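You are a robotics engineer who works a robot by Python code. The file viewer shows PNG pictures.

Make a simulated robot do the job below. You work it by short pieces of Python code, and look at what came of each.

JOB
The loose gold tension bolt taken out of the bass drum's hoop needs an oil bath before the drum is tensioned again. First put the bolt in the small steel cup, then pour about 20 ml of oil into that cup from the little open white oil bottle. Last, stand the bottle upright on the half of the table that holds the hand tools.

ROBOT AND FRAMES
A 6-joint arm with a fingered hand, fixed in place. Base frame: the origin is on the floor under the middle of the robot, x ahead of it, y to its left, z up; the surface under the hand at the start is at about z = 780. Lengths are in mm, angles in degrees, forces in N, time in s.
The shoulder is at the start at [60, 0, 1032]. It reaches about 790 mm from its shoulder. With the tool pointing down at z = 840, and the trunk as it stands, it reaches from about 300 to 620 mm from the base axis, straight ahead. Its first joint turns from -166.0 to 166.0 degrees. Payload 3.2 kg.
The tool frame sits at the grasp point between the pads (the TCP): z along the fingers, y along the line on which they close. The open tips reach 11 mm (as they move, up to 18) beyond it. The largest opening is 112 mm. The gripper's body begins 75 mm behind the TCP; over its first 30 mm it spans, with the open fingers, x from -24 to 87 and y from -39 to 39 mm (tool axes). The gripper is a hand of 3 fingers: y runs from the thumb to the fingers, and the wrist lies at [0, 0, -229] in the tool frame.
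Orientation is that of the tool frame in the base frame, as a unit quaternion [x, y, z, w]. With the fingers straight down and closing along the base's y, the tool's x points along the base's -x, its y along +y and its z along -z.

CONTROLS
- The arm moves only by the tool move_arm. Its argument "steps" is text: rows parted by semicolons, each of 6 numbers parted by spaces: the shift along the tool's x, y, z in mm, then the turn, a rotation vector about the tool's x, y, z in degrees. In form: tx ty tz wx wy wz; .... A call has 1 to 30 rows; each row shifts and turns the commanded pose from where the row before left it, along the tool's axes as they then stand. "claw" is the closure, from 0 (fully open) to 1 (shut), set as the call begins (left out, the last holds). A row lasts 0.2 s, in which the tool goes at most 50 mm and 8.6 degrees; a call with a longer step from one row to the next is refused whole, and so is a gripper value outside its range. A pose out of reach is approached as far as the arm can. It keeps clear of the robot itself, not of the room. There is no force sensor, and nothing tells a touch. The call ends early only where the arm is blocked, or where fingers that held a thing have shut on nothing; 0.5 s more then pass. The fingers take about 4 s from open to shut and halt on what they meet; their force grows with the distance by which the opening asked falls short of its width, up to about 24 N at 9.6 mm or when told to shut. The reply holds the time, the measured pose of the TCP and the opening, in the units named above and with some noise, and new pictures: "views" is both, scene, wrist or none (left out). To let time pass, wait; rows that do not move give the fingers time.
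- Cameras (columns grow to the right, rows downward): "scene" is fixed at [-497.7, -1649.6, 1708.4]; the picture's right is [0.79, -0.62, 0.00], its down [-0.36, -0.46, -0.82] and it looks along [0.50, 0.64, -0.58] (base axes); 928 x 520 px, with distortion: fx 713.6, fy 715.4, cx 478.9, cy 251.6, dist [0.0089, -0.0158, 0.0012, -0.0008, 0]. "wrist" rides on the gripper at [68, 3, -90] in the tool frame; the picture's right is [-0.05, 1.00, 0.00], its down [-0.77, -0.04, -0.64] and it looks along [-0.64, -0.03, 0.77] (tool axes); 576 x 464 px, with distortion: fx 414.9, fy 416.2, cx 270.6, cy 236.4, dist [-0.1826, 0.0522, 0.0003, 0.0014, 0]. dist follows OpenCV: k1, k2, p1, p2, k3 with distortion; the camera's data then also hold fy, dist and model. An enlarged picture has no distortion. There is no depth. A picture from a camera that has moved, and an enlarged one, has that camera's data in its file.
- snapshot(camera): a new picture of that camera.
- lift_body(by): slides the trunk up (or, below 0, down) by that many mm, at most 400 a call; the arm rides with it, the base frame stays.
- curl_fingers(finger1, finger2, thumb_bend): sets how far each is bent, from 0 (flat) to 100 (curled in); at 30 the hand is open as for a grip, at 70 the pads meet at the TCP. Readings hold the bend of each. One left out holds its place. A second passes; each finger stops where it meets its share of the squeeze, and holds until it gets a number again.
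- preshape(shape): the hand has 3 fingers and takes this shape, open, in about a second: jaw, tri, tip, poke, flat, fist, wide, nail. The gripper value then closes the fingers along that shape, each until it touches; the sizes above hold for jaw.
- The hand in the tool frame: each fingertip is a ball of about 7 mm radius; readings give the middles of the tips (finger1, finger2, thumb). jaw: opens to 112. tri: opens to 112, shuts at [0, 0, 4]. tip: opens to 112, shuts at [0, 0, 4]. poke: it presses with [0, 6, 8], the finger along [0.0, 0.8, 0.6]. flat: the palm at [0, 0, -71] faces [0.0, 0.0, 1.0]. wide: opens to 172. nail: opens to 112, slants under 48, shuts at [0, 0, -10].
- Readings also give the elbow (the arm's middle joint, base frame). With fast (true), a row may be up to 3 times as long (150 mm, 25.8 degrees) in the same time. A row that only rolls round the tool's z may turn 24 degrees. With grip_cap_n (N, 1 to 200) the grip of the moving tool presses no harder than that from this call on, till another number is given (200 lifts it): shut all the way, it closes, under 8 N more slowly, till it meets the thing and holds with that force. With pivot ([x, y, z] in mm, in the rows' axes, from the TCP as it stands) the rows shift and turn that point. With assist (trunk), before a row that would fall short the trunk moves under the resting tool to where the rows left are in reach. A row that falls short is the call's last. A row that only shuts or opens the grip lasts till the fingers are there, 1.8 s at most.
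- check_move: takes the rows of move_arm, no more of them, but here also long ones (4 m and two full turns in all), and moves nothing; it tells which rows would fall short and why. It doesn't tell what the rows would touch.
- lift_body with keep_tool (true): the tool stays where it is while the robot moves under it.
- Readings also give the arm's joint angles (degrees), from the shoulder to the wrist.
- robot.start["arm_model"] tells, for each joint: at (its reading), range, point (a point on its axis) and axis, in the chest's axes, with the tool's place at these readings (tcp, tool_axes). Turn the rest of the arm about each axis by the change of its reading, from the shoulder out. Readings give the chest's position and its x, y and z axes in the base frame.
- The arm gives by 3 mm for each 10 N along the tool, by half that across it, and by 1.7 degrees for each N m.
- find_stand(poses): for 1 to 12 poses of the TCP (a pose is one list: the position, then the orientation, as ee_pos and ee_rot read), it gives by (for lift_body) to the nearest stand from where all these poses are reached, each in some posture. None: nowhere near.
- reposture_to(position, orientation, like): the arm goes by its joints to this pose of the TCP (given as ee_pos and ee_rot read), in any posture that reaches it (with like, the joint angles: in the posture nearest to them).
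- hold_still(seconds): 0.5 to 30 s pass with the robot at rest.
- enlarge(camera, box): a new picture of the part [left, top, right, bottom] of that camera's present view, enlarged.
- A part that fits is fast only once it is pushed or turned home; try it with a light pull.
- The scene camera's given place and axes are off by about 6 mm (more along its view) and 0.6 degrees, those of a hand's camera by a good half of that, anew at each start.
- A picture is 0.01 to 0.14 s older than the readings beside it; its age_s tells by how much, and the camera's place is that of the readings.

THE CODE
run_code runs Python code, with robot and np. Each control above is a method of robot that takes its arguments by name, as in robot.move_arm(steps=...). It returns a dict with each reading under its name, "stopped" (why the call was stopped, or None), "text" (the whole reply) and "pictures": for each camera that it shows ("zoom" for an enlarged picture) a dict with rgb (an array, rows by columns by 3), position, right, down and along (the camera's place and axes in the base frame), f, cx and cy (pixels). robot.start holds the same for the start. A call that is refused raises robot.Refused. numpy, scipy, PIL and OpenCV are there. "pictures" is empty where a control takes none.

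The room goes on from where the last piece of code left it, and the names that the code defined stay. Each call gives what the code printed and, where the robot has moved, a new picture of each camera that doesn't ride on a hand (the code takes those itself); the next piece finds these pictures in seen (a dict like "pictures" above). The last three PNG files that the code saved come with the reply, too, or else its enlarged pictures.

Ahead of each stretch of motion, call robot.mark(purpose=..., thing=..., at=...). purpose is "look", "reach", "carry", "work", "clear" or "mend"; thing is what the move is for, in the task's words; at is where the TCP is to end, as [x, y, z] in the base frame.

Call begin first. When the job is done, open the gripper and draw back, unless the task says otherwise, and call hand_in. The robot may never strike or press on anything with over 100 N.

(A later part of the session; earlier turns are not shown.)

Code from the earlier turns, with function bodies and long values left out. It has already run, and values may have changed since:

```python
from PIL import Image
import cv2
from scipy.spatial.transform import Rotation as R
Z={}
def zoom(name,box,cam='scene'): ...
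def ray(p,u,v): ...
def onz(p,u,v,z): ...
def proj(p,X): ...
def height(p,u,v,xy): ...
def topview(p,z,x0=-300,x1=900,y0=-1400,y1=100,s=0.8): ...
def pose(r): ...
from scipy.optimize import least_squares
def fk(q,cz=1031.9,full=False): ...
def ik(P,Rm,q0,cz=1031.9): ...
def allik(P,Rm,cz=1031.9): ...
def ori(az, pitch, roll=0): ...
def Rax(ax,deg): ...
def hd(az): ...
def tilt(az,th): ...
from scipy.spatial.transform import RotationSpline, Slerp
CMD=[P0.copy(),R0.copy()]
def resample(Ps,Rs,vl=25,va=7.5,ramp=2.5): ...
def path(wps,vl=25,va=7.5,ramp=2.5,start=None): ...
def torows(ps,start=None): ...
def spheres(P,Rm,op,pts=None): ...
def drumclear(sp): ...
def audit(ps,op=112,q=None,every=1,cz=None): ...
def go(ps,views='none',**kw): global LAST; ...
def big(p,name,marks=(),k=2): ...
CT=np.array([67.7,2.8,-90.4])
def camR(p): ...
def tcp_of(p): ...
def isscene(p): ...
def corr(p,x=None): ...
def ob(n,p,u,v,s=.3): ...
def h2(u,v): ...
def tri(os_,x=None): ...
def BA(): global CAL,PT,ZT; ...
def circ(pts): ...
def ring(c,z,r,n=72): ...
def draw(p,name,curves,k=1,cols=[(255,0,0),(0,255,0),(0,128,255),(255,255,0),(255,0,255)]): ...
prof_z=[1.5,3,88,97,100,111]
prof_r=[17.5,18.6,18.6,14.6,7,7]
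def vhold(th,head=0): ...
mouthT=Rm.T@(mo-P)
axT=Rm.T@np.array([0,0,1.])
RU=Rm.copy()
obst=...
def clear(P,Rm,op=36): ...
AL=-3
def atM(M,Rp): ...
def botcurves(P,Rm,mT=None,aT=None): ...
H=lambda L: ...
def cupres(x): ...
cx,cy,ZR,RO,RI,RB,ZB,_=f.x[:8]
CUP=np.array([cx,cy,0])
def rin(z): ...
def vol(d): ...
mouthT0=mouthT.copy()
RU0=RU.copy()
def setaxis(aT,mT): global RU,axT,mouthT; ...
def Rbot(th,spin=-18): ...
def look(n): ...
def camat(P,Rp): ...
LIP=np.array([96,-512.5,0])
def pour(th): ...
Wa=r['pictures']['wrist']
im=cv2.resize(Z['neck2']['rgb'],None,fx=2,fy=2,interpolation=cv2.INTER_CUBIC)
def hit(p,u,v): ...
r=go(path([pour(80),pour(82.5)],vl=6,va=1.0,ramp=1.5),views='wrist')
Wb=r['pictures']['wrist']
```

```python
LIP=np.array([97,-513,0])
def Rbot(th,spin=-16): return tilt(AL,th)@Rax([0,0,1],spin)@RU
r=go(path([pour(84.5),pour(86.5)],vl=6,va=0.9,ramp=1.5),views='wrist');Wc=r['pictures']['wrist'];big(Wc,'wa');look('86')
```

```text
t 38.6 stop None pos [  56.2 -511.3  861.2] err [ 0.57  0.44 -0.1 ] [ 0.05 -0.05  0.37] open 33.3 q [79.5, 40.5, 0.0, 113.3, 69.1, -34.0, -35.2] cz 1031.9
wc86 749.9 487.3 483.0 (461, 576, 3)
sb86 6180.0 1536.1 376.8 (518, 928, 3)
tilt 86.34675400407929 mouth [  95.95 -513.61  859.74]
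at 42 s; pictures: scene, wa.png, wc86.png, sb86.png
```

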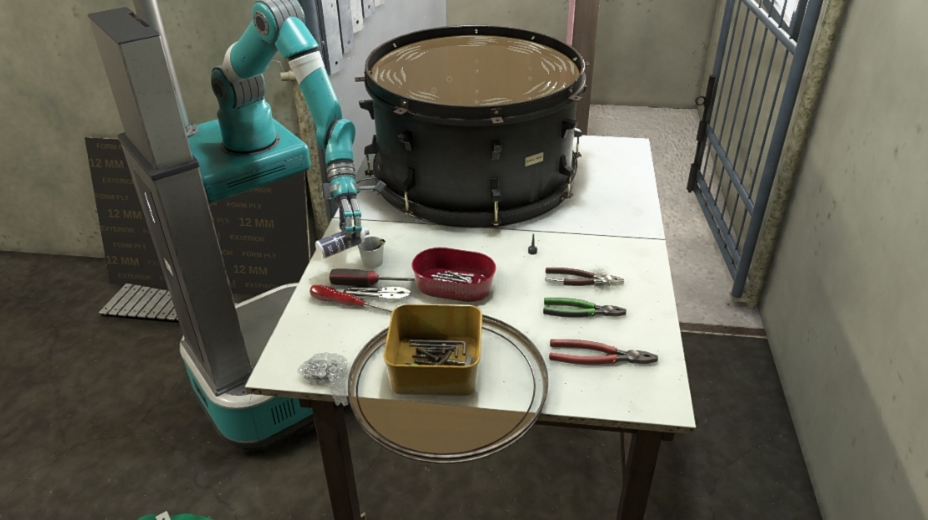

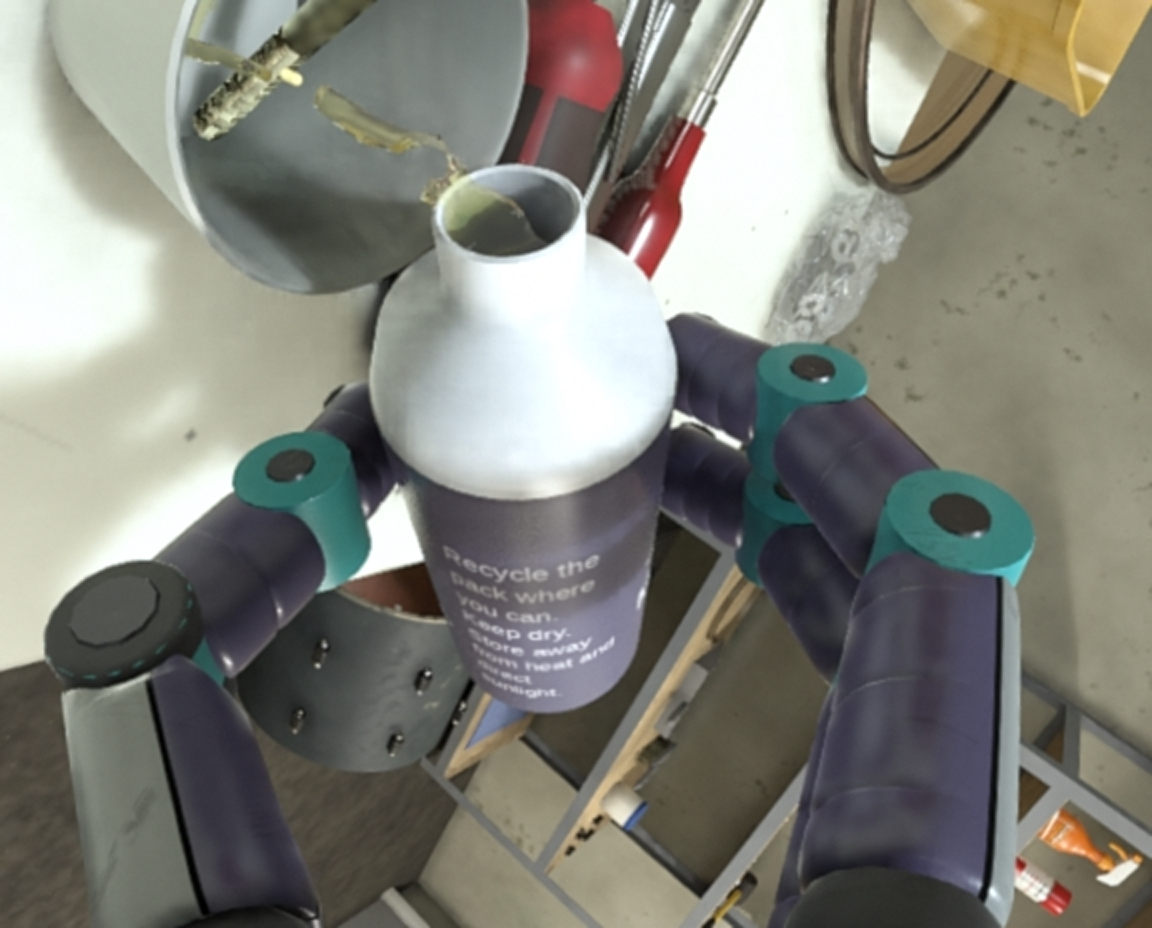

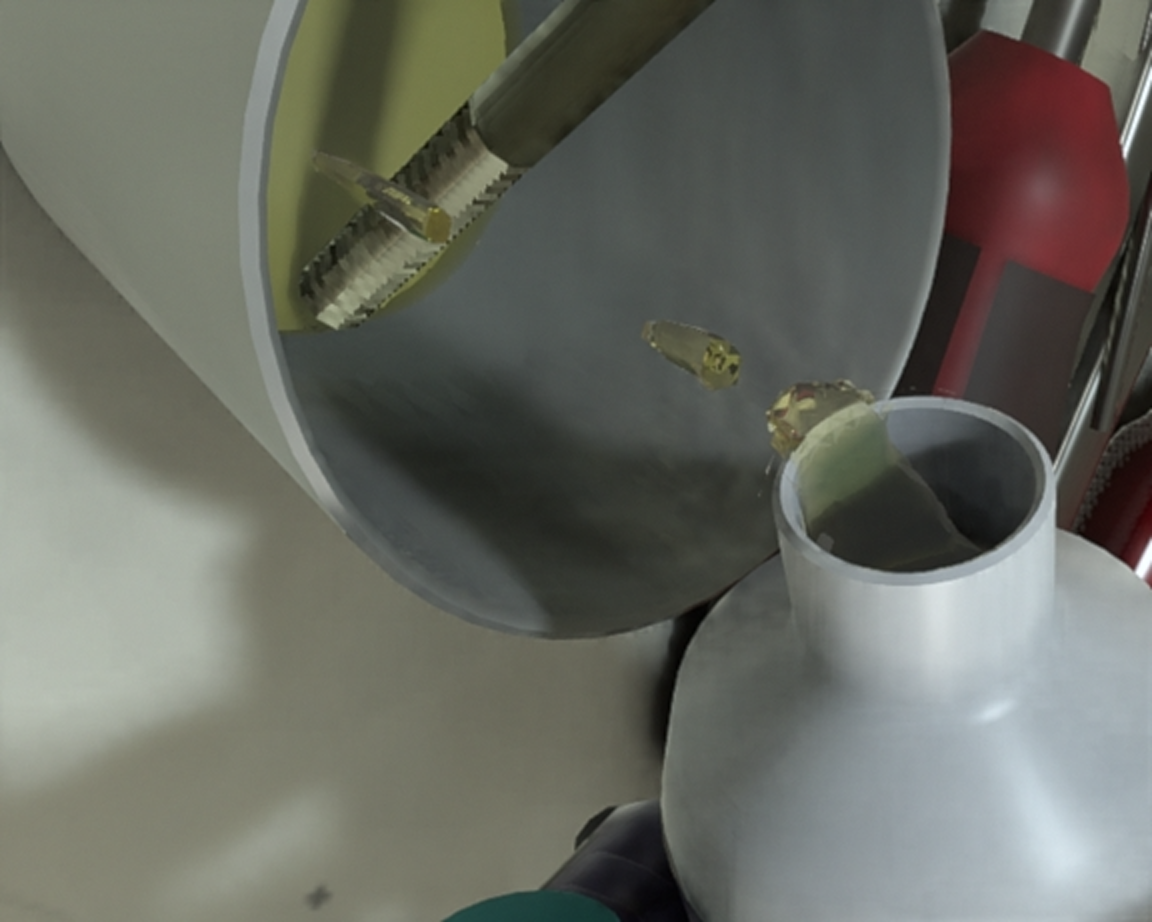

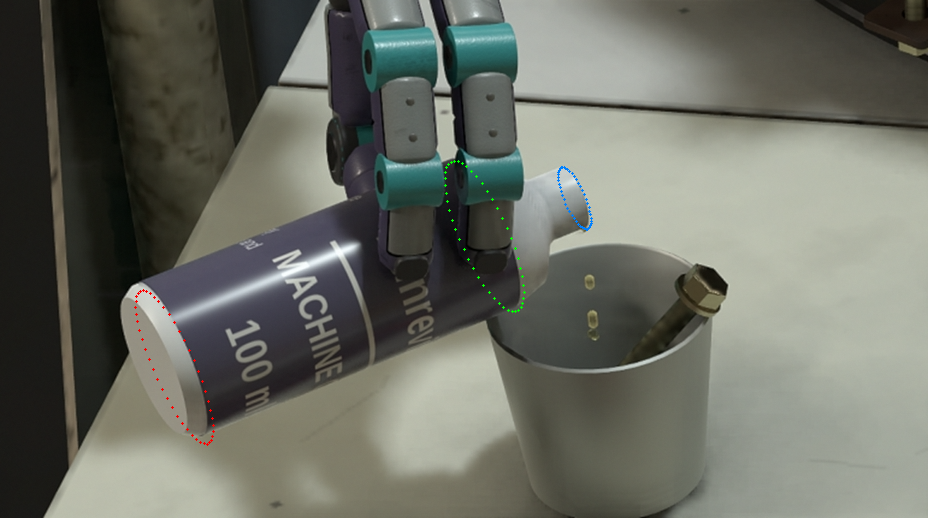

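```python
CV2=[('wc82','ro',H([(224,215),(262,0),(250,390),(320,520),(570,661),(680,636),(929,170),(906,0),(905,350)])),
 ('wc82','rb',H([(461,0),(478,50),(486,100),(285,379),(315,378),(435,305)])),
 ('wc77','ro',H([(197,200),(228,0),(235,400),(320,545),(565,668),(680,640),(908,220),(866,0),(890,380)])),
 ('wc77','rb',H([(427,3),(462,60),(484,118),(275,427),(315,428),(420,384),(460,338),(482,288)])),
 ('wc70','ro',H([(141,220),(195,0),(185,440),(525,672),(660,638),(832,310),(790,110)])),
 ('wc70','rb',H([(260,32),(370,80),(443,163),(485,320),(468,390),(420,460),(300,501)]))]
OFF={}
for v in('wc70','wc77','wc82'):
    def rs(x):
        r=[x/3]
        for vv,k,pts in CV2:
            if vv!=v:continue
            z,rad={'ro':(ZR,RO),'rb':(ZB,RB)}[k];p=corr(Z[v]);p['position']=p['position']+x
            r.append([(np.linalg.norm(onz(p,*a,z)[:2]-CUP[:2])-rad)/.15 for a in pts])
        return np.concatenate(r)
    f=least_squares(rs,np.zeros(3));OFF[v]=f.x;print(v,f.x,f.fun[3:]*.15)
def level(p,off,name=None):
    p=corr(p);p['position']=p['position']+off;im=cv2.GaussianBlur(p['rgb'].astype(np.float32),(0,0),1)
    y=((im[...,0]+im[...,1])/2-im[...,2])/(im.mean(2)+5);ds=np.arange(-2,26,.1);out=[]
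    for az in range(-160,-60,8):
        X=CUP+np.outer(rin(ZB+ds),hd(az))+np.outer(ZB+ds,[0,0,1]);uv=proj(p,X).astype(np.float32)
        s=cv2.remap(y,uv[None,:,0],uv[None,:,1],cv2.INTER_LINEAR)[0]
        k=np.argmax(np.cumsum(np.clip(s,0,.3)-.15));out.append(ds[k])
    if name:draw(p,name,[ring(CUP,ZB,RB),ring(CUP,ZB+14.3,rin(ZB+14.3)),ring(CUP,ZR,RO)],2)
    return np.array(out)
print(level(Z['wc86'],OFF['wc82']))
r=robot.enlarge(camera='wrist',box=[35,0,315,224]);print(r['text'],r.get('taken'));Z['l1']=r['pictures']['zoom'];print(level(Z['l1'],OFF['wc82'],'l1'))
```

```text
wc70 [ 0.97 -0.3   1.2 ] [-0.13 -0.19  0.55 -0.06 -0.08 -0.04 -0.16  0.09  0.24  0.14  0.16 -0.03  0.12  0.01]
wc77 [0.39 0.05 1.25] [ 0.06  0.1   0.09  0.12  0.02 -0.34 -0.24  0.09  0.07  0.15  0.13  0.11  0.11  0.18  0.13  0.14  0.01]
wc82 [ 0.36 -1.06 -0.37] [ 0.16 -0.01  0.33  0.06  0.04 -0.1  -0.22  0.2  -0.26  0.35  0.31  0.13  0.05  0.23  0.16]
[ 2.5  2.6  2.8  4.2  6.8  9.9 13.4 17.5 -2.  -2.  -2.  -2.  -2. ]
1.81 times; it has an f, cx and cy of its own None
[ 5.2  5.7  6.1  6.2  6.8  9.8 13.4 17.5 -2.  -2.  -2.  -2.  -2. ]
at 46 s; pictures: l1.png
```

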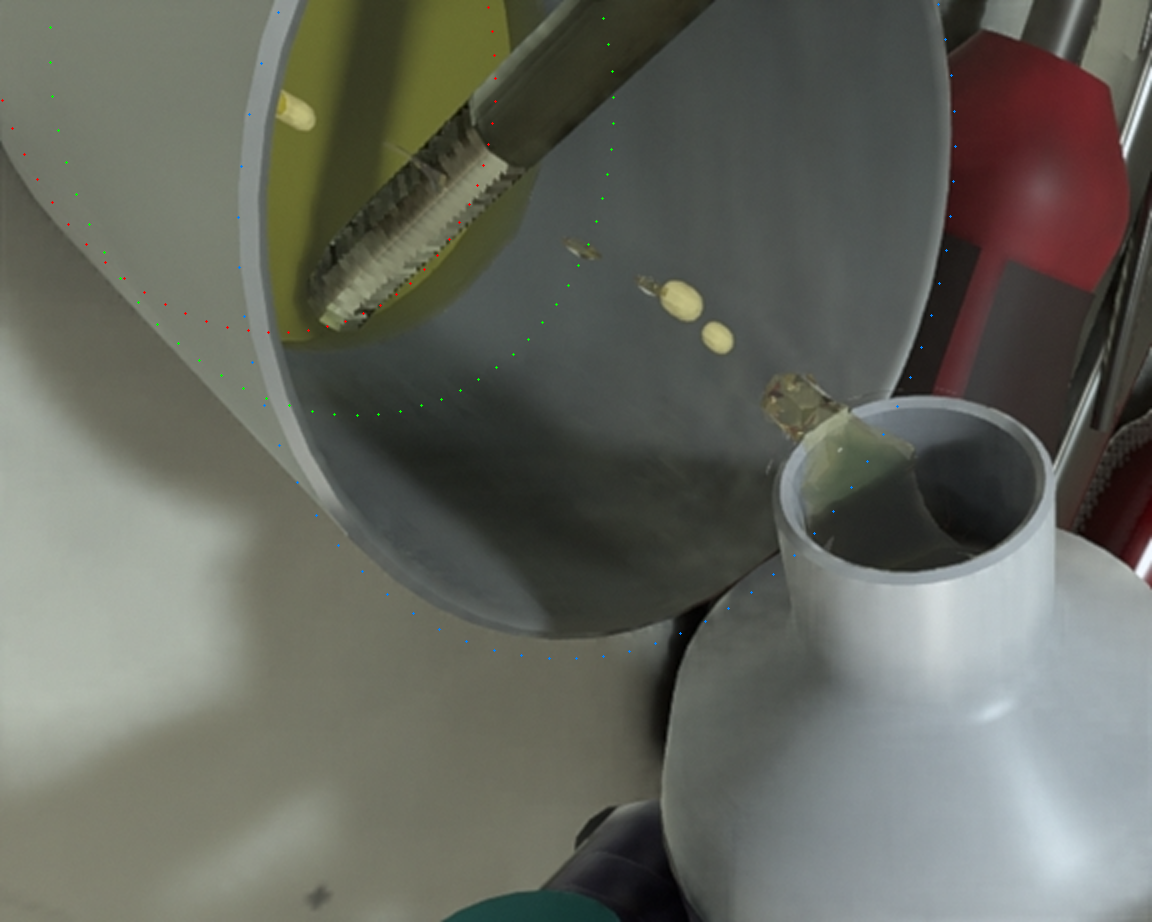

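```python
import time
from scipy.optimize import minimize
def fitoff(p,pts):
    q=corr(p);D=np.array([ray(q,*a)[1] for a in pts])
    def rs(x):
        o=q['position']+x;X=o+D*((ZR-o[2])/D[:,2])[:,None]
        return np.r_[x/3,(np.linalg.norm(X[:,:2]-CUP[:2],axis=1)-RO)/.15]
    f=least_squares(rs,np.zeros(3));return f.x,f.fun[3:]*.15
off1,rs_=fitoff(Z['l1'],H([(238,200),(274,0),(262,385),(318,500),(560,639),(670,620),(951,150),(939,0),(915,345)]));print(off1,rs_)
AZ=np.radians(np.r_[np.arange(85,135,3),np.arange(165,200,3),np.arange(250,285,3)]);RR=np.arange(RO-1.6,RO+.8,.1)
GP=np.stack([CUP[0]+np.outer(np.cos(AZ),RR),CUP[1]+np.outer(np.sin(AZ),RR),np.full((len(AZ),len(RR)),ZR)],-1)
def prof(q,im,x):
    c=(GP-q['position']-x)@camR(q);u=(q['f']*c[...,0]/c[...,2]+q['cx']).astype(np.float32);v=(q['f']*c[...,1]/c[...,2]+q['cy']).astype(np.float32)
    g=np.abs(np.diff(cv2.remap(im,u,v,cv2.INTER_LINEAR,borderMode=cv2.BORDER_REPLICATE),axis=1)).sum(2);g=g-g.mean(1,keepdims=True)
    return g/(np.linalg.norm(g,axis=1,keepdims=True)+3)
bl=lambda p:cv2.GaussianBlur(p['rgb'].astype(np.float32),(0,0),1)
REF=prof(corr(Z['l1']),bl(Z['l1']),off1)
def autooff(p,x0):
    q=corr(p);im=bl(p);sc=lambda x:-(prof(q,im,x)*REF).sum()/len(AZ)
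    G_=[x0+[a,b,0] for a in np.arange(-2.5,2.6,.4) for b in np.arange(-2.5,2.6,.4)];x=min(G_,key=sc)
    f=minimize(sc,x,method='Nelder-Mead',options=dict(initial_simplex=np.r_[[x],x+.4*np.eye(3)],xatol=.03,fatol=1e-3));return f.x,-f.fun
def lev(p,off):
    q=corr(p);q['position']=q['position']+off;im=bl(p);y=((im[...,0]+im[...,1])/2-im[...,2])/(im.mean(2)+5);ds=np.arange(0,26,.1);out=[]
    for az in range(-156,-127,4):
        X=CUP+np.outer(rin(ZB+ds),hd(az))+np.outer(ZB+ds,[0,0,1]);uv=proj(q,X).astype(np.float32)
        s=cv2.remap(y,uv[None,:,0],uv[None,:,1],cv2.INTER_LINEAR)[0];out.append(ds[np.argmax(np.cumsum(np.clip(s,0,.3)-.15))])
    return np.median(out),np.array(out)
print('before',lev(Z['wc86'],off1),lev(Z['l1'],off1))
shot=lambda:robot.enlarge(camera='wrist',box=[35,0,315,224])['pictures']['zoom']
truecam=Z['l1']['position']+off1-(CMD[0]+CMD[1]@CT)
p=shot();d,_=lev(p,off1);print('now',d,_)
LOG=[]
try:
    if d<12.3:
        r=go(path([pour(89)],vl=6,va=1.0,ramp=1))
    off=None
    for i in range(40):
        p=shot()
        x0=CMD[0]+CMD[1]@CT+truecam-p['position']
        if off is None or not np.allclose(p['position'],pp):
            off,sc=autooff(p,x0);pp=p['position'].copy()
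            if sc<.45: off=x0
        d,all_=lev(p,off);LOG.append((p,off,d));print(i,'d %.1f  %.1f ml'%(d,vol(d)),all_,off,x0,'%.2f'%sc)
        if d>=13.4:break
        time.sleep(0.1 if d>12.5 else 0.5)
finally:
    r=go(path([pour(80),pour(68)],vl=10,va=3.5,ramp=1.2))
Z['l2']=LOG[-1][0];level(Z['l2'],LOG[-1][1],'l2')
look('68')
```

```text
[-0.17 -0.16  0.6 ] [-0.05 -0.08  0.12  0.09 -0.13 -0.01 -0.11  0.05  0.12]
before (np.float64(4.050000000000001), array([3.5, 3.5, 3.6, 3.7, 4.4, 5.5, 6.8, 8.2])) (np.float64(6.8500000000000005), array([6.5, 6.9, 6.9, 6.8, 6.7, 6.7, 6.9, 8.1]))
now 7.45 [7.4 7.4 7.4 7.4 7.5 7.5 7.5 8.2]
t 51.2 stop None pos [  55.8 -511.1  861.6] err [-0.17  0.66 -0.52] [ 0.09 -0.22 -0.16] open 33.3 q [78.4, 41.1, 0.0, 112.6, 73.2, -36.5, -38.8] cz 1031.9
0 d 9.2  12.9 ml [ 9.2  9.2  9.2 22.7  9.9  9.3  9.1  9.8] [0.53 0.26 1.06] [0.35 1.1  0.95] 0.59
1 d 10.8  15.2 ml [10.8 10.8 10.7 10.7 10.8 10.8 10.8 10.6] [0.53 0.26 1.06] [0.35 1.1  0.95] 0.59
2 d 11.8  16.7 ml [11.8 11.7 11.8 25.9 11.8 11.8 11.6 11.5] [0.53 0.26 1.06] [0.35 1.1  0.95] 0.59
3 d 12.8  18.3 ml [12.8 12.8 17.1 12.8 12.8 12.7 12.6 12.5] [0.53 0.26 1.06] [0.35 1.1  0.95] 0.59
4 d 13.1  18.7 ml [13.1 16.1 14.7 13.1 13.  13.  12.8 12.8] [0.53 0.26 1.06] [0.35 1.1  0.95] 0.59
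5 d 13.0  18.6 ml [13.1 16.1 14.8 12.9 12.9 13.  13.  13. ] [0.53 0.26 1.06] [0.35 1.1  0.95] 0.59
6 d 13.0  18.6 ml [13.1 16.1 14.7 13.  12.9 13.  12.9 12.8] [0.53 0.26 1.06] [0.35 1.1  0.95] 0.59
7 d 13.1  18.7 ml [13.1 16.1 14.7 13.1 13.  13.  13.  13. ] [0.53 0.26 1.06] [0.35 1.1  0.95] 0.59
8 d 13.0  18.6 ml [13.1 16.1 14.8 13.  13.  13.  12.9 12.9] [0.53 0.26 1.06] [0.35 1.1  0.95] 0.59
9 d 13.1  18.7 ml [13.  16.1 14.7 13.1 13.1 12.9 12.9 12.8] [0.53 0.26 1.06] [0.35 1.1  0.95] 0.59
10 d 13.1  18.7 ml [13.1 16.1 14.7 13.  13.  13.1 12.9 12.9] [0.53 0.26 1.06] [0.35 1.1  0.95] 0.59
11 d 13.1  18.7 ml [13.1 16.1 14.7 13.  13.  13.  13.1 12.9] [0.53 0.26 1.06] [0.35 1.1  0.95] 0.59
12 d 13.0  18.6 ml [13.  16.1 14.7 13.1 13.  13.  13.  13. ] [0.53 0.26 1.06] [0.35 1.1  0.95] 0.59
13 d 13.0  18.6 ml [13.1 16.1 14.7 13.  13.  12.9 12.9 12.9] [0.53 0.26 1.06] [0.35 1.1  0.95] 0.59
14 d 13.0  18.6 ml [13.1 16.1 14.7 13.  13.  12.9 13.  12.9] [0.53 0.26 1.06] [0.35 1.1  0.95] 0.59
15 d 13.0  18.6 ml [13.  16.1 14.7 13.  13.  13.  12.9 12.9] [0.53 0.26 1.06] [0.35 1.1  0.95] 0.59
16 d 13.1  18.7 ml [13.1 16.1 14.7 13.  13.1 12.9 13.  12.8] [0.53 0.26 1.06] [0.35 1.1  0.95] 0.59
17 d 13.0  18.6 ml [13.  16.2 14.8 13.  13.  13.  13.  12.9] [0.53 0.26 1.06] [0.35 1.1  0.95] 0.59
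18 d 12.9  18.5 ml [13.  16.1 14.7 13.  12.9 12.9 12.9 12.9] [0.53 0.26 1.06] [0.35 1.1  0.95] 0.59
19 d 13.0  18.6 ml [13.1 16.1 14.8 13.  13.  12.9 13.  13. ] [0.53 0.26 1.06] [0.35 1.1  0.95] 0.59
20 d 13.0  18.6 ml [13.1 16.1 14.7 13.  13.  13.  12.9 12.9] [0.53 0.26 1.06] [0.35 1.1  0.95] 0.59
21 d 13.0  18.6 ml [13.1 16.1 14.7 13.  13.  13.  13.  12.9] [0.53 0.26 1.06] [0.35 1.1  0.95] 0.59
22 d 13.0  18.6 ml [13.1 16.1 14.7 13.  13.  13.  13.  12.9] [0.53 0.26 1.06] [0.35 1.1  0.95] 0.59
23 d 13.0  18.6 ml [13.  16.1 14.6 13.1 13.  13.  12.9 12.8] [0.53 0.26 1.06] [0.35 1.1  0.95] 0.59
24 d 12.9  18.5 ml [13.1 16.1 14.8 12.9 13.  12.9 12.9 12.8] [0.53 0.26 1.06] [0.35 1.1  0.95] 0.59
25 d 13.1  18.7 ml [13.1 16.1 14.7 13.1 13.  13.  13.1 12.9] [0.53 0.26 1.06] [0.35 1.1  0.95] 0.59
26 d 13.1  18.7 ml [13.2 16.1 14.7 13.  13.1 13.  13.  13. ] [0.53 0.26 1.06] [0.35 1.1  0.95] 0.59
27 d 13.1  18.7 ml [13.1 16.1 14.7 13.1 13.1 12.9 13.  12.9] [0.53 0.26 1.06] [0.35 1.1  0.95] 0.59
28 d 13.0  18.6 ml [13.  16.1 14.8 13.1 13.  13.  12.9 12.8] [0.53 0.26 1.06] [0.35 1.1  0.95] 0.59
29 d 13.0  18.6 ml [13.2 16.1 14.8 12.9 13.  13.  12.9 12.8] [0.53 0.26 1.06] [0.35 1.1  0.95] 0.59
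30 d 13.1  18.7 ml [13.1 16.1 14.7 13.1 13.  12.9 13.  12.9] [0.53 0.26 1.06] [0.35 1.1  0.95] 0.59
31 d 13.1  18.7 ml [13.1 16.1 14.7 13.  13.1 12.9 12.9 12.8] [0.53 0.26 1.06] [0.35 1.1  0.95] 0.59
32 d 13.0  18.6 ml [13.  16.1 14.7 13.  13.  13.  13.  12.9] [0.53 0.26 1.06] [0.35 1.1  0.95] 0.59
33 d 13.0  18.6 ml [13.  16.1 14.7 13.  13.  12.9 13.  12.9] [0.53 0.26 1.06] [0.35 1.1  0.95] 0.59
34 d 13.0  18.6 ml [13.  16.1 14.8 13.  13.  13.  12.9 13. ] [0.53 0.26 1.06] [0.35 1.1  0.95] 0.59
35 d 13.0  18.6 ml [13.1 16.1 14.7 13.  13.  13.  12.9 12.8] [0.53 0.26 1.06] [0.35 1.1  0.95] 0.59
36 d 13.1  18.7 ml [13.  16.1 14.8 13.1 13.1 13.  13.  12.9] [0.53 0.26 1.06] [0.35 1.1  0.95] 0.59
37 d 13.0  18.6 ml [13.1 16.1 14.7 13.  13.  13.  13.  12.9] [0.53 0.26 1.06] [0.35 1.1  0.95] 0.59
38 d 13.1  18.7 ml [13.1 16.1 14.7 13.  13.1 13.  13.  13. ] [0.53 0.26 1.06] [0.35 1.1  0.95] 0.59
39 d 13.0  18.6 ml [13.2 16.1 14.7 13.  13.  13.  13.  12.9] [0.53 0.26 1.06] [0.35 1.1  0.95] 0.59
t 58.1 stop None pos [  54.8 -509.6  866.1] err [-0.77  2.14 -0.97] [ 0.   -0.2  -0.06] open 33.3 q [87.7, 36.7, 0.0, 115.7, 28.0, -19.2, 1.8] cz 1031.9
wc68 749.9 487.3 483.0 (461, 576, 3)
sb68 6180.0 1536.1 376.8 (518, 928, 3)
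tilt 68.28437656256943 mouth [  94.04 -513.22  879.55]
at 59 s; pictures: scene, l2.png, wc68.png, sb68.png
```

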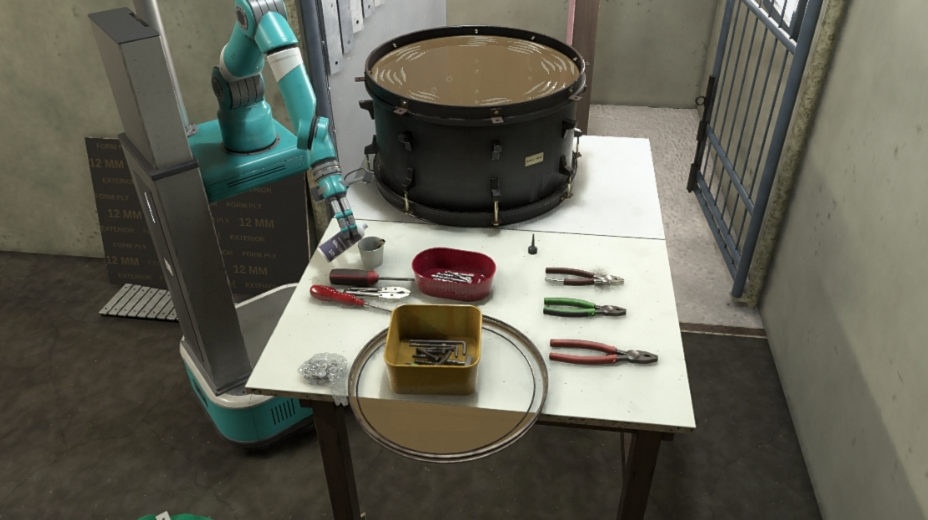

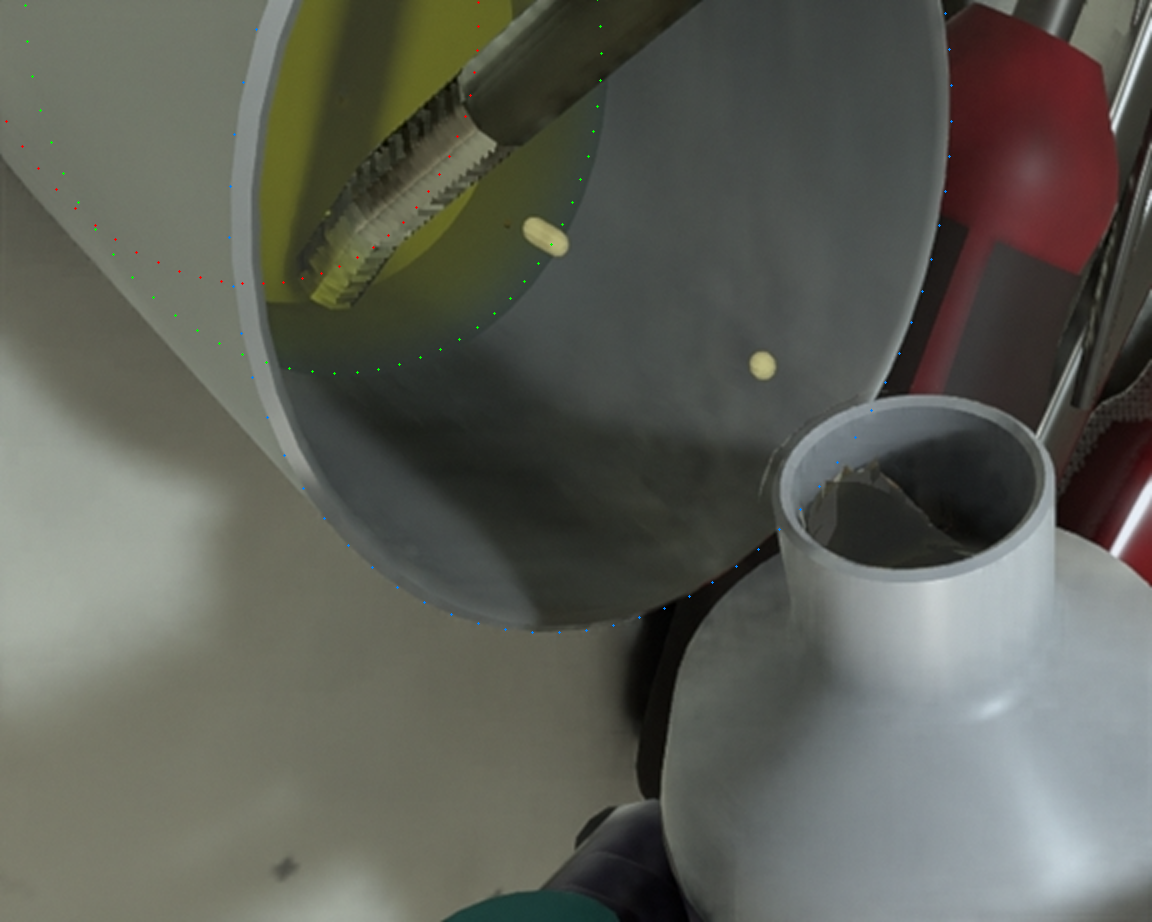

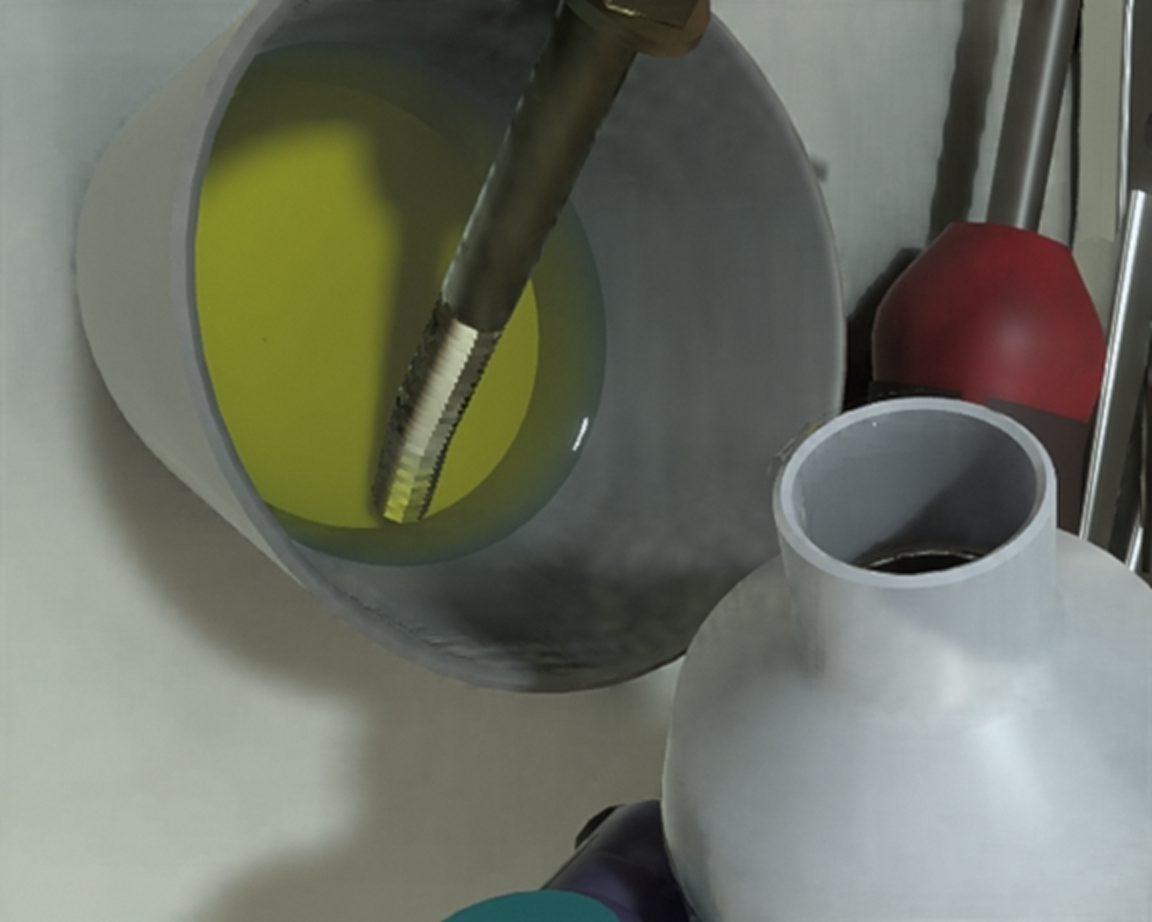

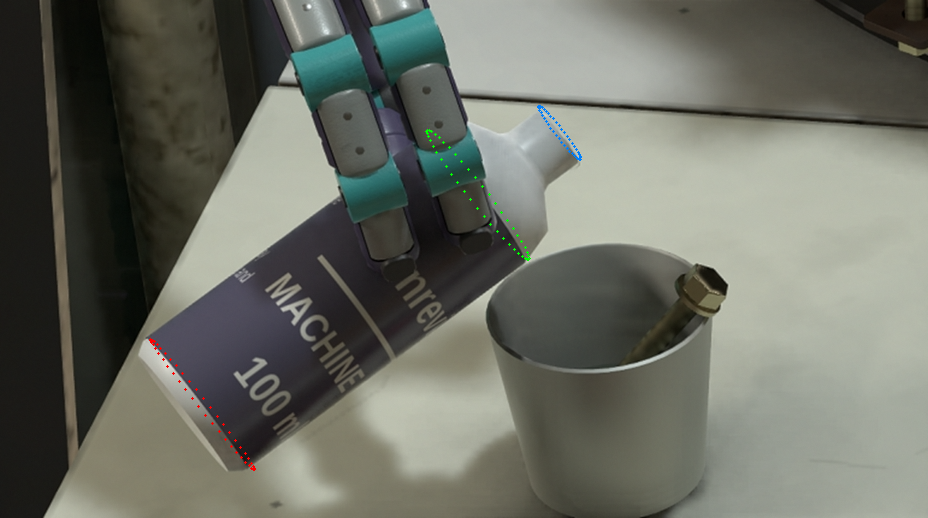

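```python
p=Z['wc68'];off,rs_=fitoff(p,H([(172,250),(255,5),(200,120),(205,440),(300,585),(545,693),(670,663),(846,350),(800,135),(740,45)]));print(off,rs_)
q_=corr(p);q_['position']=q_['position']+off
def wall(a):
    ds=np.arange(0,30,.05);e=[abs(np.linalg.norm(onz(q_,*a,ZB+d)[:2]-CUP[:2])-rin(ZB+d)) for d in ds];return ds[np.argmin(e)]
ds=np.array([wall(a) for a in H([(606,340),(595,250),(575,205),(598,420),(560,490),(510,535),(450,560)])]);print(ds,vol(np.median(ds)),lev(p,off))
# set-down plan
SET=np.array([212.,-533.,ZT])
print('from seam',-(SET[0]+SET[1]-(113.5-308))/2**.5)
Rs=Rax([0,0,1],-10)@RU0
Ps=SET+[0,0,111.7]-Rs@mouthT0
psD=path([pour(50),atM([118,-514,972],Rbot(25,-15)),atM([185,-527,968],Rbot(5,-11)),(Ps+[0,0,35],Rs),(Ps+[0,0,10],Rs)],vl=20,va=5)
q=audit(psD,36,every=3)
for p_ in psD[::2]+[(Ps,Rs)]:print(p_[0]+p_[1]@mouthT,'tilt %.0f'%np.degrees(np.arccos(min(1,(p_[1]@axT)[2]))),clear(*p_))
```

```text
[-0.14 -0.33 -0.05] [-0.05  0.15 -0.34  0.18  0.17 -0.08 -0.1  -0.01  0.16 -0.07]
[15.2  15.9  15.65 15.7  15.3  14.95 14.45] 22.202023597535323 (np.float64(12.55), array([12.5, 12.2, 11.9, 12.1, 12.8, 12.7, 12.6, 12.7]))
from seam 89.44900782009826
0 [  55.59 -511.74  867.54] [ 88.17  36.64 115.42  23.96 -18.38   5.58] dq 4 e 0.0 drum 92 wrist [  71.34 -355.84 1034.14]
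3 [  57.99 -511.86  877.18] [ 93.57  35.31 115.71 -22.87 -18.87  55.58] dq 19 e 0.0 drum 108 wrist [  37.89 -354.17 1041.6 ]
6 [  68.04 -512.32  902.49] [ 98.35  33.44 115.2  -52.21 -28.58  95.03] dq 11 e 0.0 drum 123 wrist [   8.28 -352.43 1054.7 ]
9 [  93.63 -513.62  934.94] [ 99.83  31.78 114.13 -60.49 -39.5  116.96] dq 6 e 0.0 drum 124 wrist [  -1.32 -353.85 1068.21]
12 [ 138.33 -520.    933.66] [ 97.58  36.48 111.84 -55.36 -50.49 126.16] dq 3 e 0.0 drum 94 wrist [  11.28 -365.96 1045.17]
15 [ 185.84 -529.1   924.43] [ 94.04  44.06 108.8  -44.48 -63.26 129.7 ] dq 5 e 0.0 drum 57 wrist [  33.22 -378.45 1003.91]
18 [ 210.03 -533.92  878.37] [ 91.84  56.04 104.6  -33.35 -75.28 127.37] dq 4 e 0.0 drum 38 wrist [  47.71 -382.69  933.89]
20 [ 210.03 -533.92  862.84] [ 91.81  58.64 103.43 -32.46 -76.17 126.34] dq 1 e 0.0 drum 38 wrist [  47.85 -382.7   918.81]
[  94.17 -512.85  881.26] tilt 67 {'rim': (17, 13), 'bolt': (37, 52), 'sd': (12, 61), 'bowl': (115, 120)}
[  93.1  -512.8   891.34] tilt 60 {'rim': (21, 17), 'bolt': (40, 50), 'sd': (11, 66), 'bowl': (117, 123)}
[  92.5  -512.76  907.  ] tilt 50 {'rim': (24, 27), 'bolt': (47, 49), 'sd': (16, 74), 'bowl': (120, 127)}
[  96.41 -512.83  932.03] tilt 40 {'rim': (26, 49), 'bolt': (55, 55), 'sd': (35, 91), 'bowl': (126, 134)}
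[ 106.95 -513.25  960.53] tilt 32 {'rim': (25, 76), 'bolt': (52, 70), 'sd': (60, 114), 'bowl': (125, 143)}
[ 123.67 -514.73  972.7 ] tilt 22 {'rim': (35, 88), 'bolt': (28, 78), 'sd': (76, 124), 'bowl': (109, 135)}
[ 151.   -520.08  972.61] tilt 15 {'rim': (33, 89), 'bolt': (19, 74), 'sd': (88, 128), 'bowl': (91, 119)}
[ 179.   -525.92  969.4 ] tilt 7 {'rim': (37, 87), 'bolt': (28, 73), 'sd': (105, 131), 'bowl': (76, 103)}
[ 201.15 -529.66  953.64] tilt 1 {'rim': (58, 70), 'bolt': (53, 60), 'sd': (124, 123), 'bowl': (71, 87)}
[ 209.97 -530.99  919.23] tilt 4 {'rim': (70, 39), 'bolt': (66, 30), 'sd': (132, 101), 'bowl': (72, 66)}
[ 210.06 -531.03  903.7 ] tilt 4 {'rim': (69, 28), 'bolt': (65, 18), 'sd': (131, 92), 'bowl': (72, 60)}
[ 210.06 -531.03  893.7 ] tilt 4 {'rim': (68, 20), 'bolt': (65, 11), 'sd': (131, 87), 'bowl': (72, 58)}
at 59 s; pictures: none, as the robot has not moved
```

```python
obst['bolt']=np.array([[114,-536,843.],[120,-534,838],[118,-541,838]])
SET=np.array([222.,-538.,ZT])
Rs0=Rax([0,0,1],-11)@RU0;Rs=Slerp([0,1],R.from_matrix([Rs0,Rbot(0,-11)]))(.6).as_matrix()
Ps=SET+[0,0,111.7]-Rs0@mouthT0
psD=path([pour(50),atM([118,-514,972],Rbot(25,-15)),atM([192,-530,966],Rbot(5,-12)),(Ps+[0,0,35],Rs),(Ps+[0,0,10],Rs)],vl=20,va=4.5)
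print([clear(*p_) for p_ in psD[-1:]+[(Ps,Rs)]],min(min(min(v) for v in clear(*p_).values()) for p_ in psD))
c=robot.check_move(steps=torows(psD+[(Ps,Rs)]))['text'];print(c)
if c.startswith('every'):
    robot.mark(purpose='carry',thing='white oil bottle',at=Ps.tolist())
    r=go(psD,views='wrist');Wd=r['pictures']['wrist'];print(tcp_of(Wd)[0],CMD[0])
    bc=botcurves(*tcp_of(Wd))
    draw(corr(zoom('wdb',[170,60,370,370],'wrist')),'wdb',bc,2);draw(corr(zoom('sd',[365,190,475,262])),'sd',bc,2)
```

```text
[{'rim': (79, 35), 'bolt': (83, 34), 'sd': (138, 99), 'bowl': (71, 59)}, {'rim': (78, 27), 'bolt': (82, 29), 'sd': (137, 94), 'bowl': (71, 57)}] 11
every row is in reach
fingertips at the last pose, as now bent (base frame): [[210.0, -557.0, 861.0], [206.0, -554.0, 842.0], [240.0, -522.0, 851.0]]
t 63.4 stop None pos [ 222.5 -537.4  862.2] err [ 2.48  1.49 -0.64] [-0.02 -0.01 -0.04] open 33.2 q [89.4, 57.3, 0.0, 103.5, -31.8, -71.1, 125.1] cz 1031.9
[ 220.9  -540.03  860.85] [ 220.02 -538.89  862.84]
wdb 594.5 289.2 263.9 (461, 576, 3)
sd 5153.6 888.9 443.7 (518, 928, 3)
at 63 s; pictures: scene, wdb.png, sd.png
```

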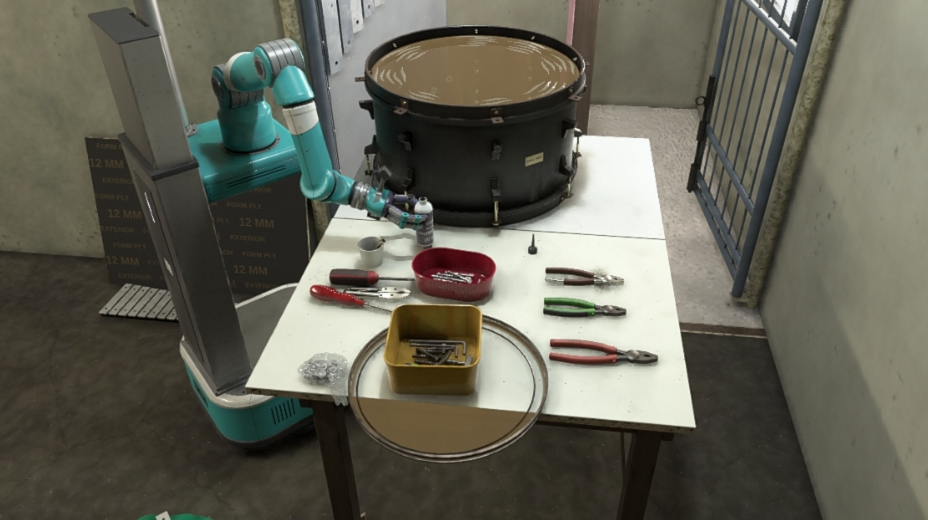

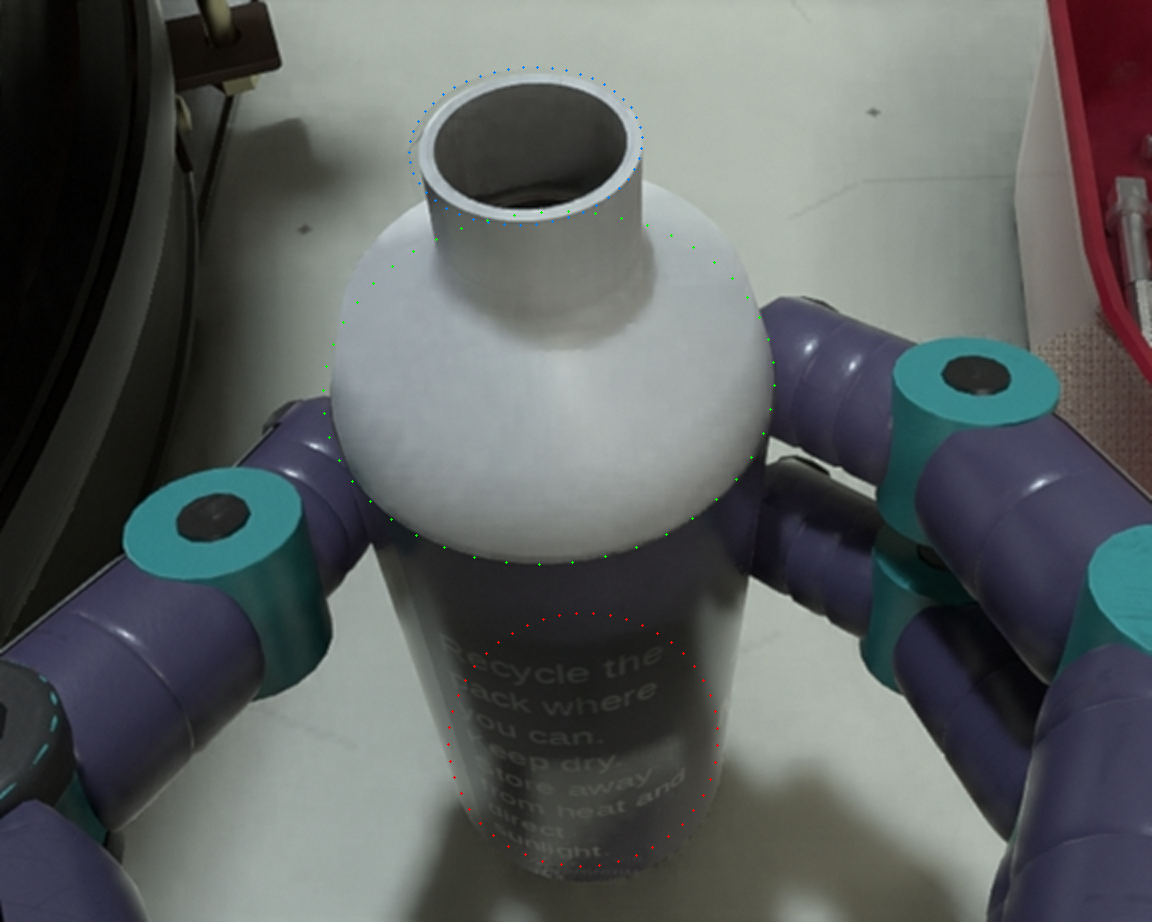

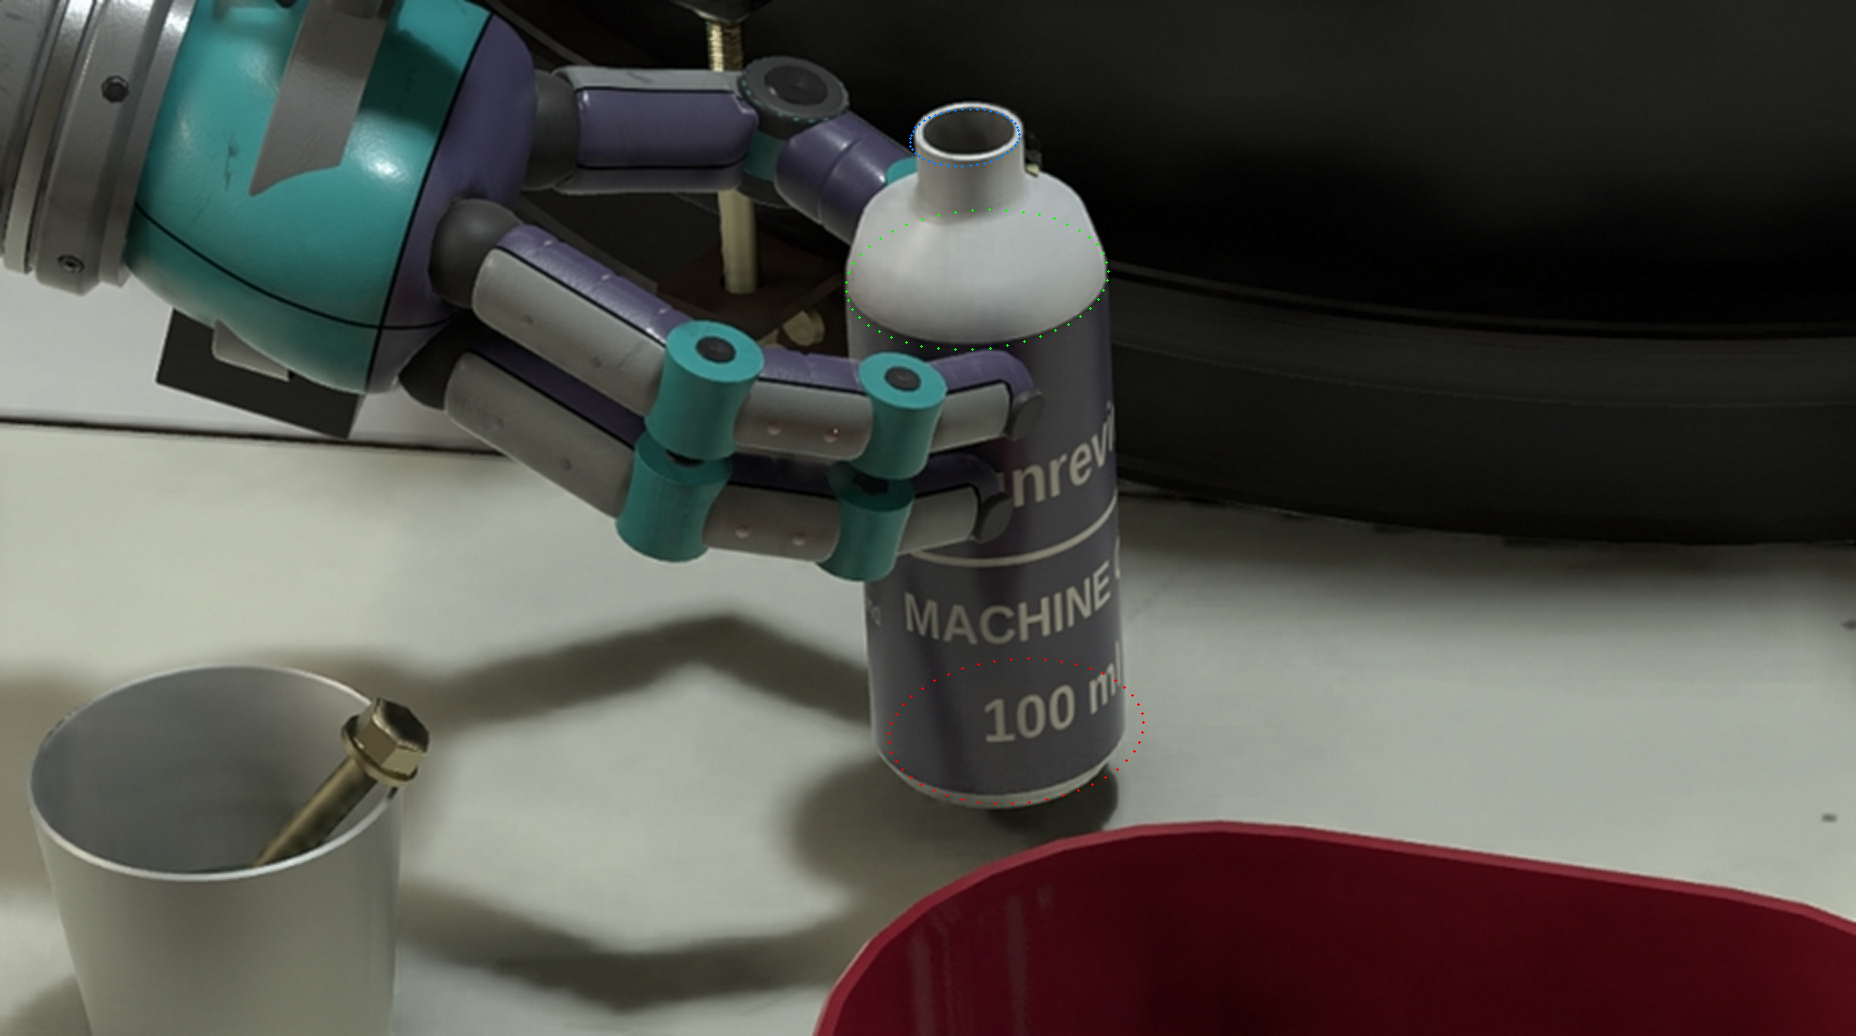

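```python
md=tri([(Z['wdb'],*h2(530,147)),(Z['sd'],*h2(969,132))]);print(md)
dz=np.clip(md[2]-892.0+0.8,8,12);Pn=CMD[0]-[0,0,dz]
robot.mark(purpose='carry',thing='white oil bottle',at=Pn.tolist())
r=go(path([(Pn,CMD[1])],vl=4,ramp=1.2))
zoom('wdb2',[170,60,370,370],'wrist');p=corr(zoom('sd2',[365,190,475,262]));draw(p,'sd2',[ring(md,ZT,18.2),ring(md,ZT+111.1,8.2)],2)
```

```text
[ 222.69 -538.43  901.87]
t 64.4 stop None pos [ 220.7 -538.4  852.3] err [0.68 0.49 0.13] [-0.02 -0.01 -0.04] open 33.2 q [89.5, 59.1, 0.0, 102.6, -31.3, -71.9, 124.6] cz 1032.0
wdb2 594.5 289.2 263.9 (461, 576, 3)
sd2 5153.6 888.9 443.7 (518, 928, 3)
at 64 s; pictures: scene, wdb2.png, sd2.png
```

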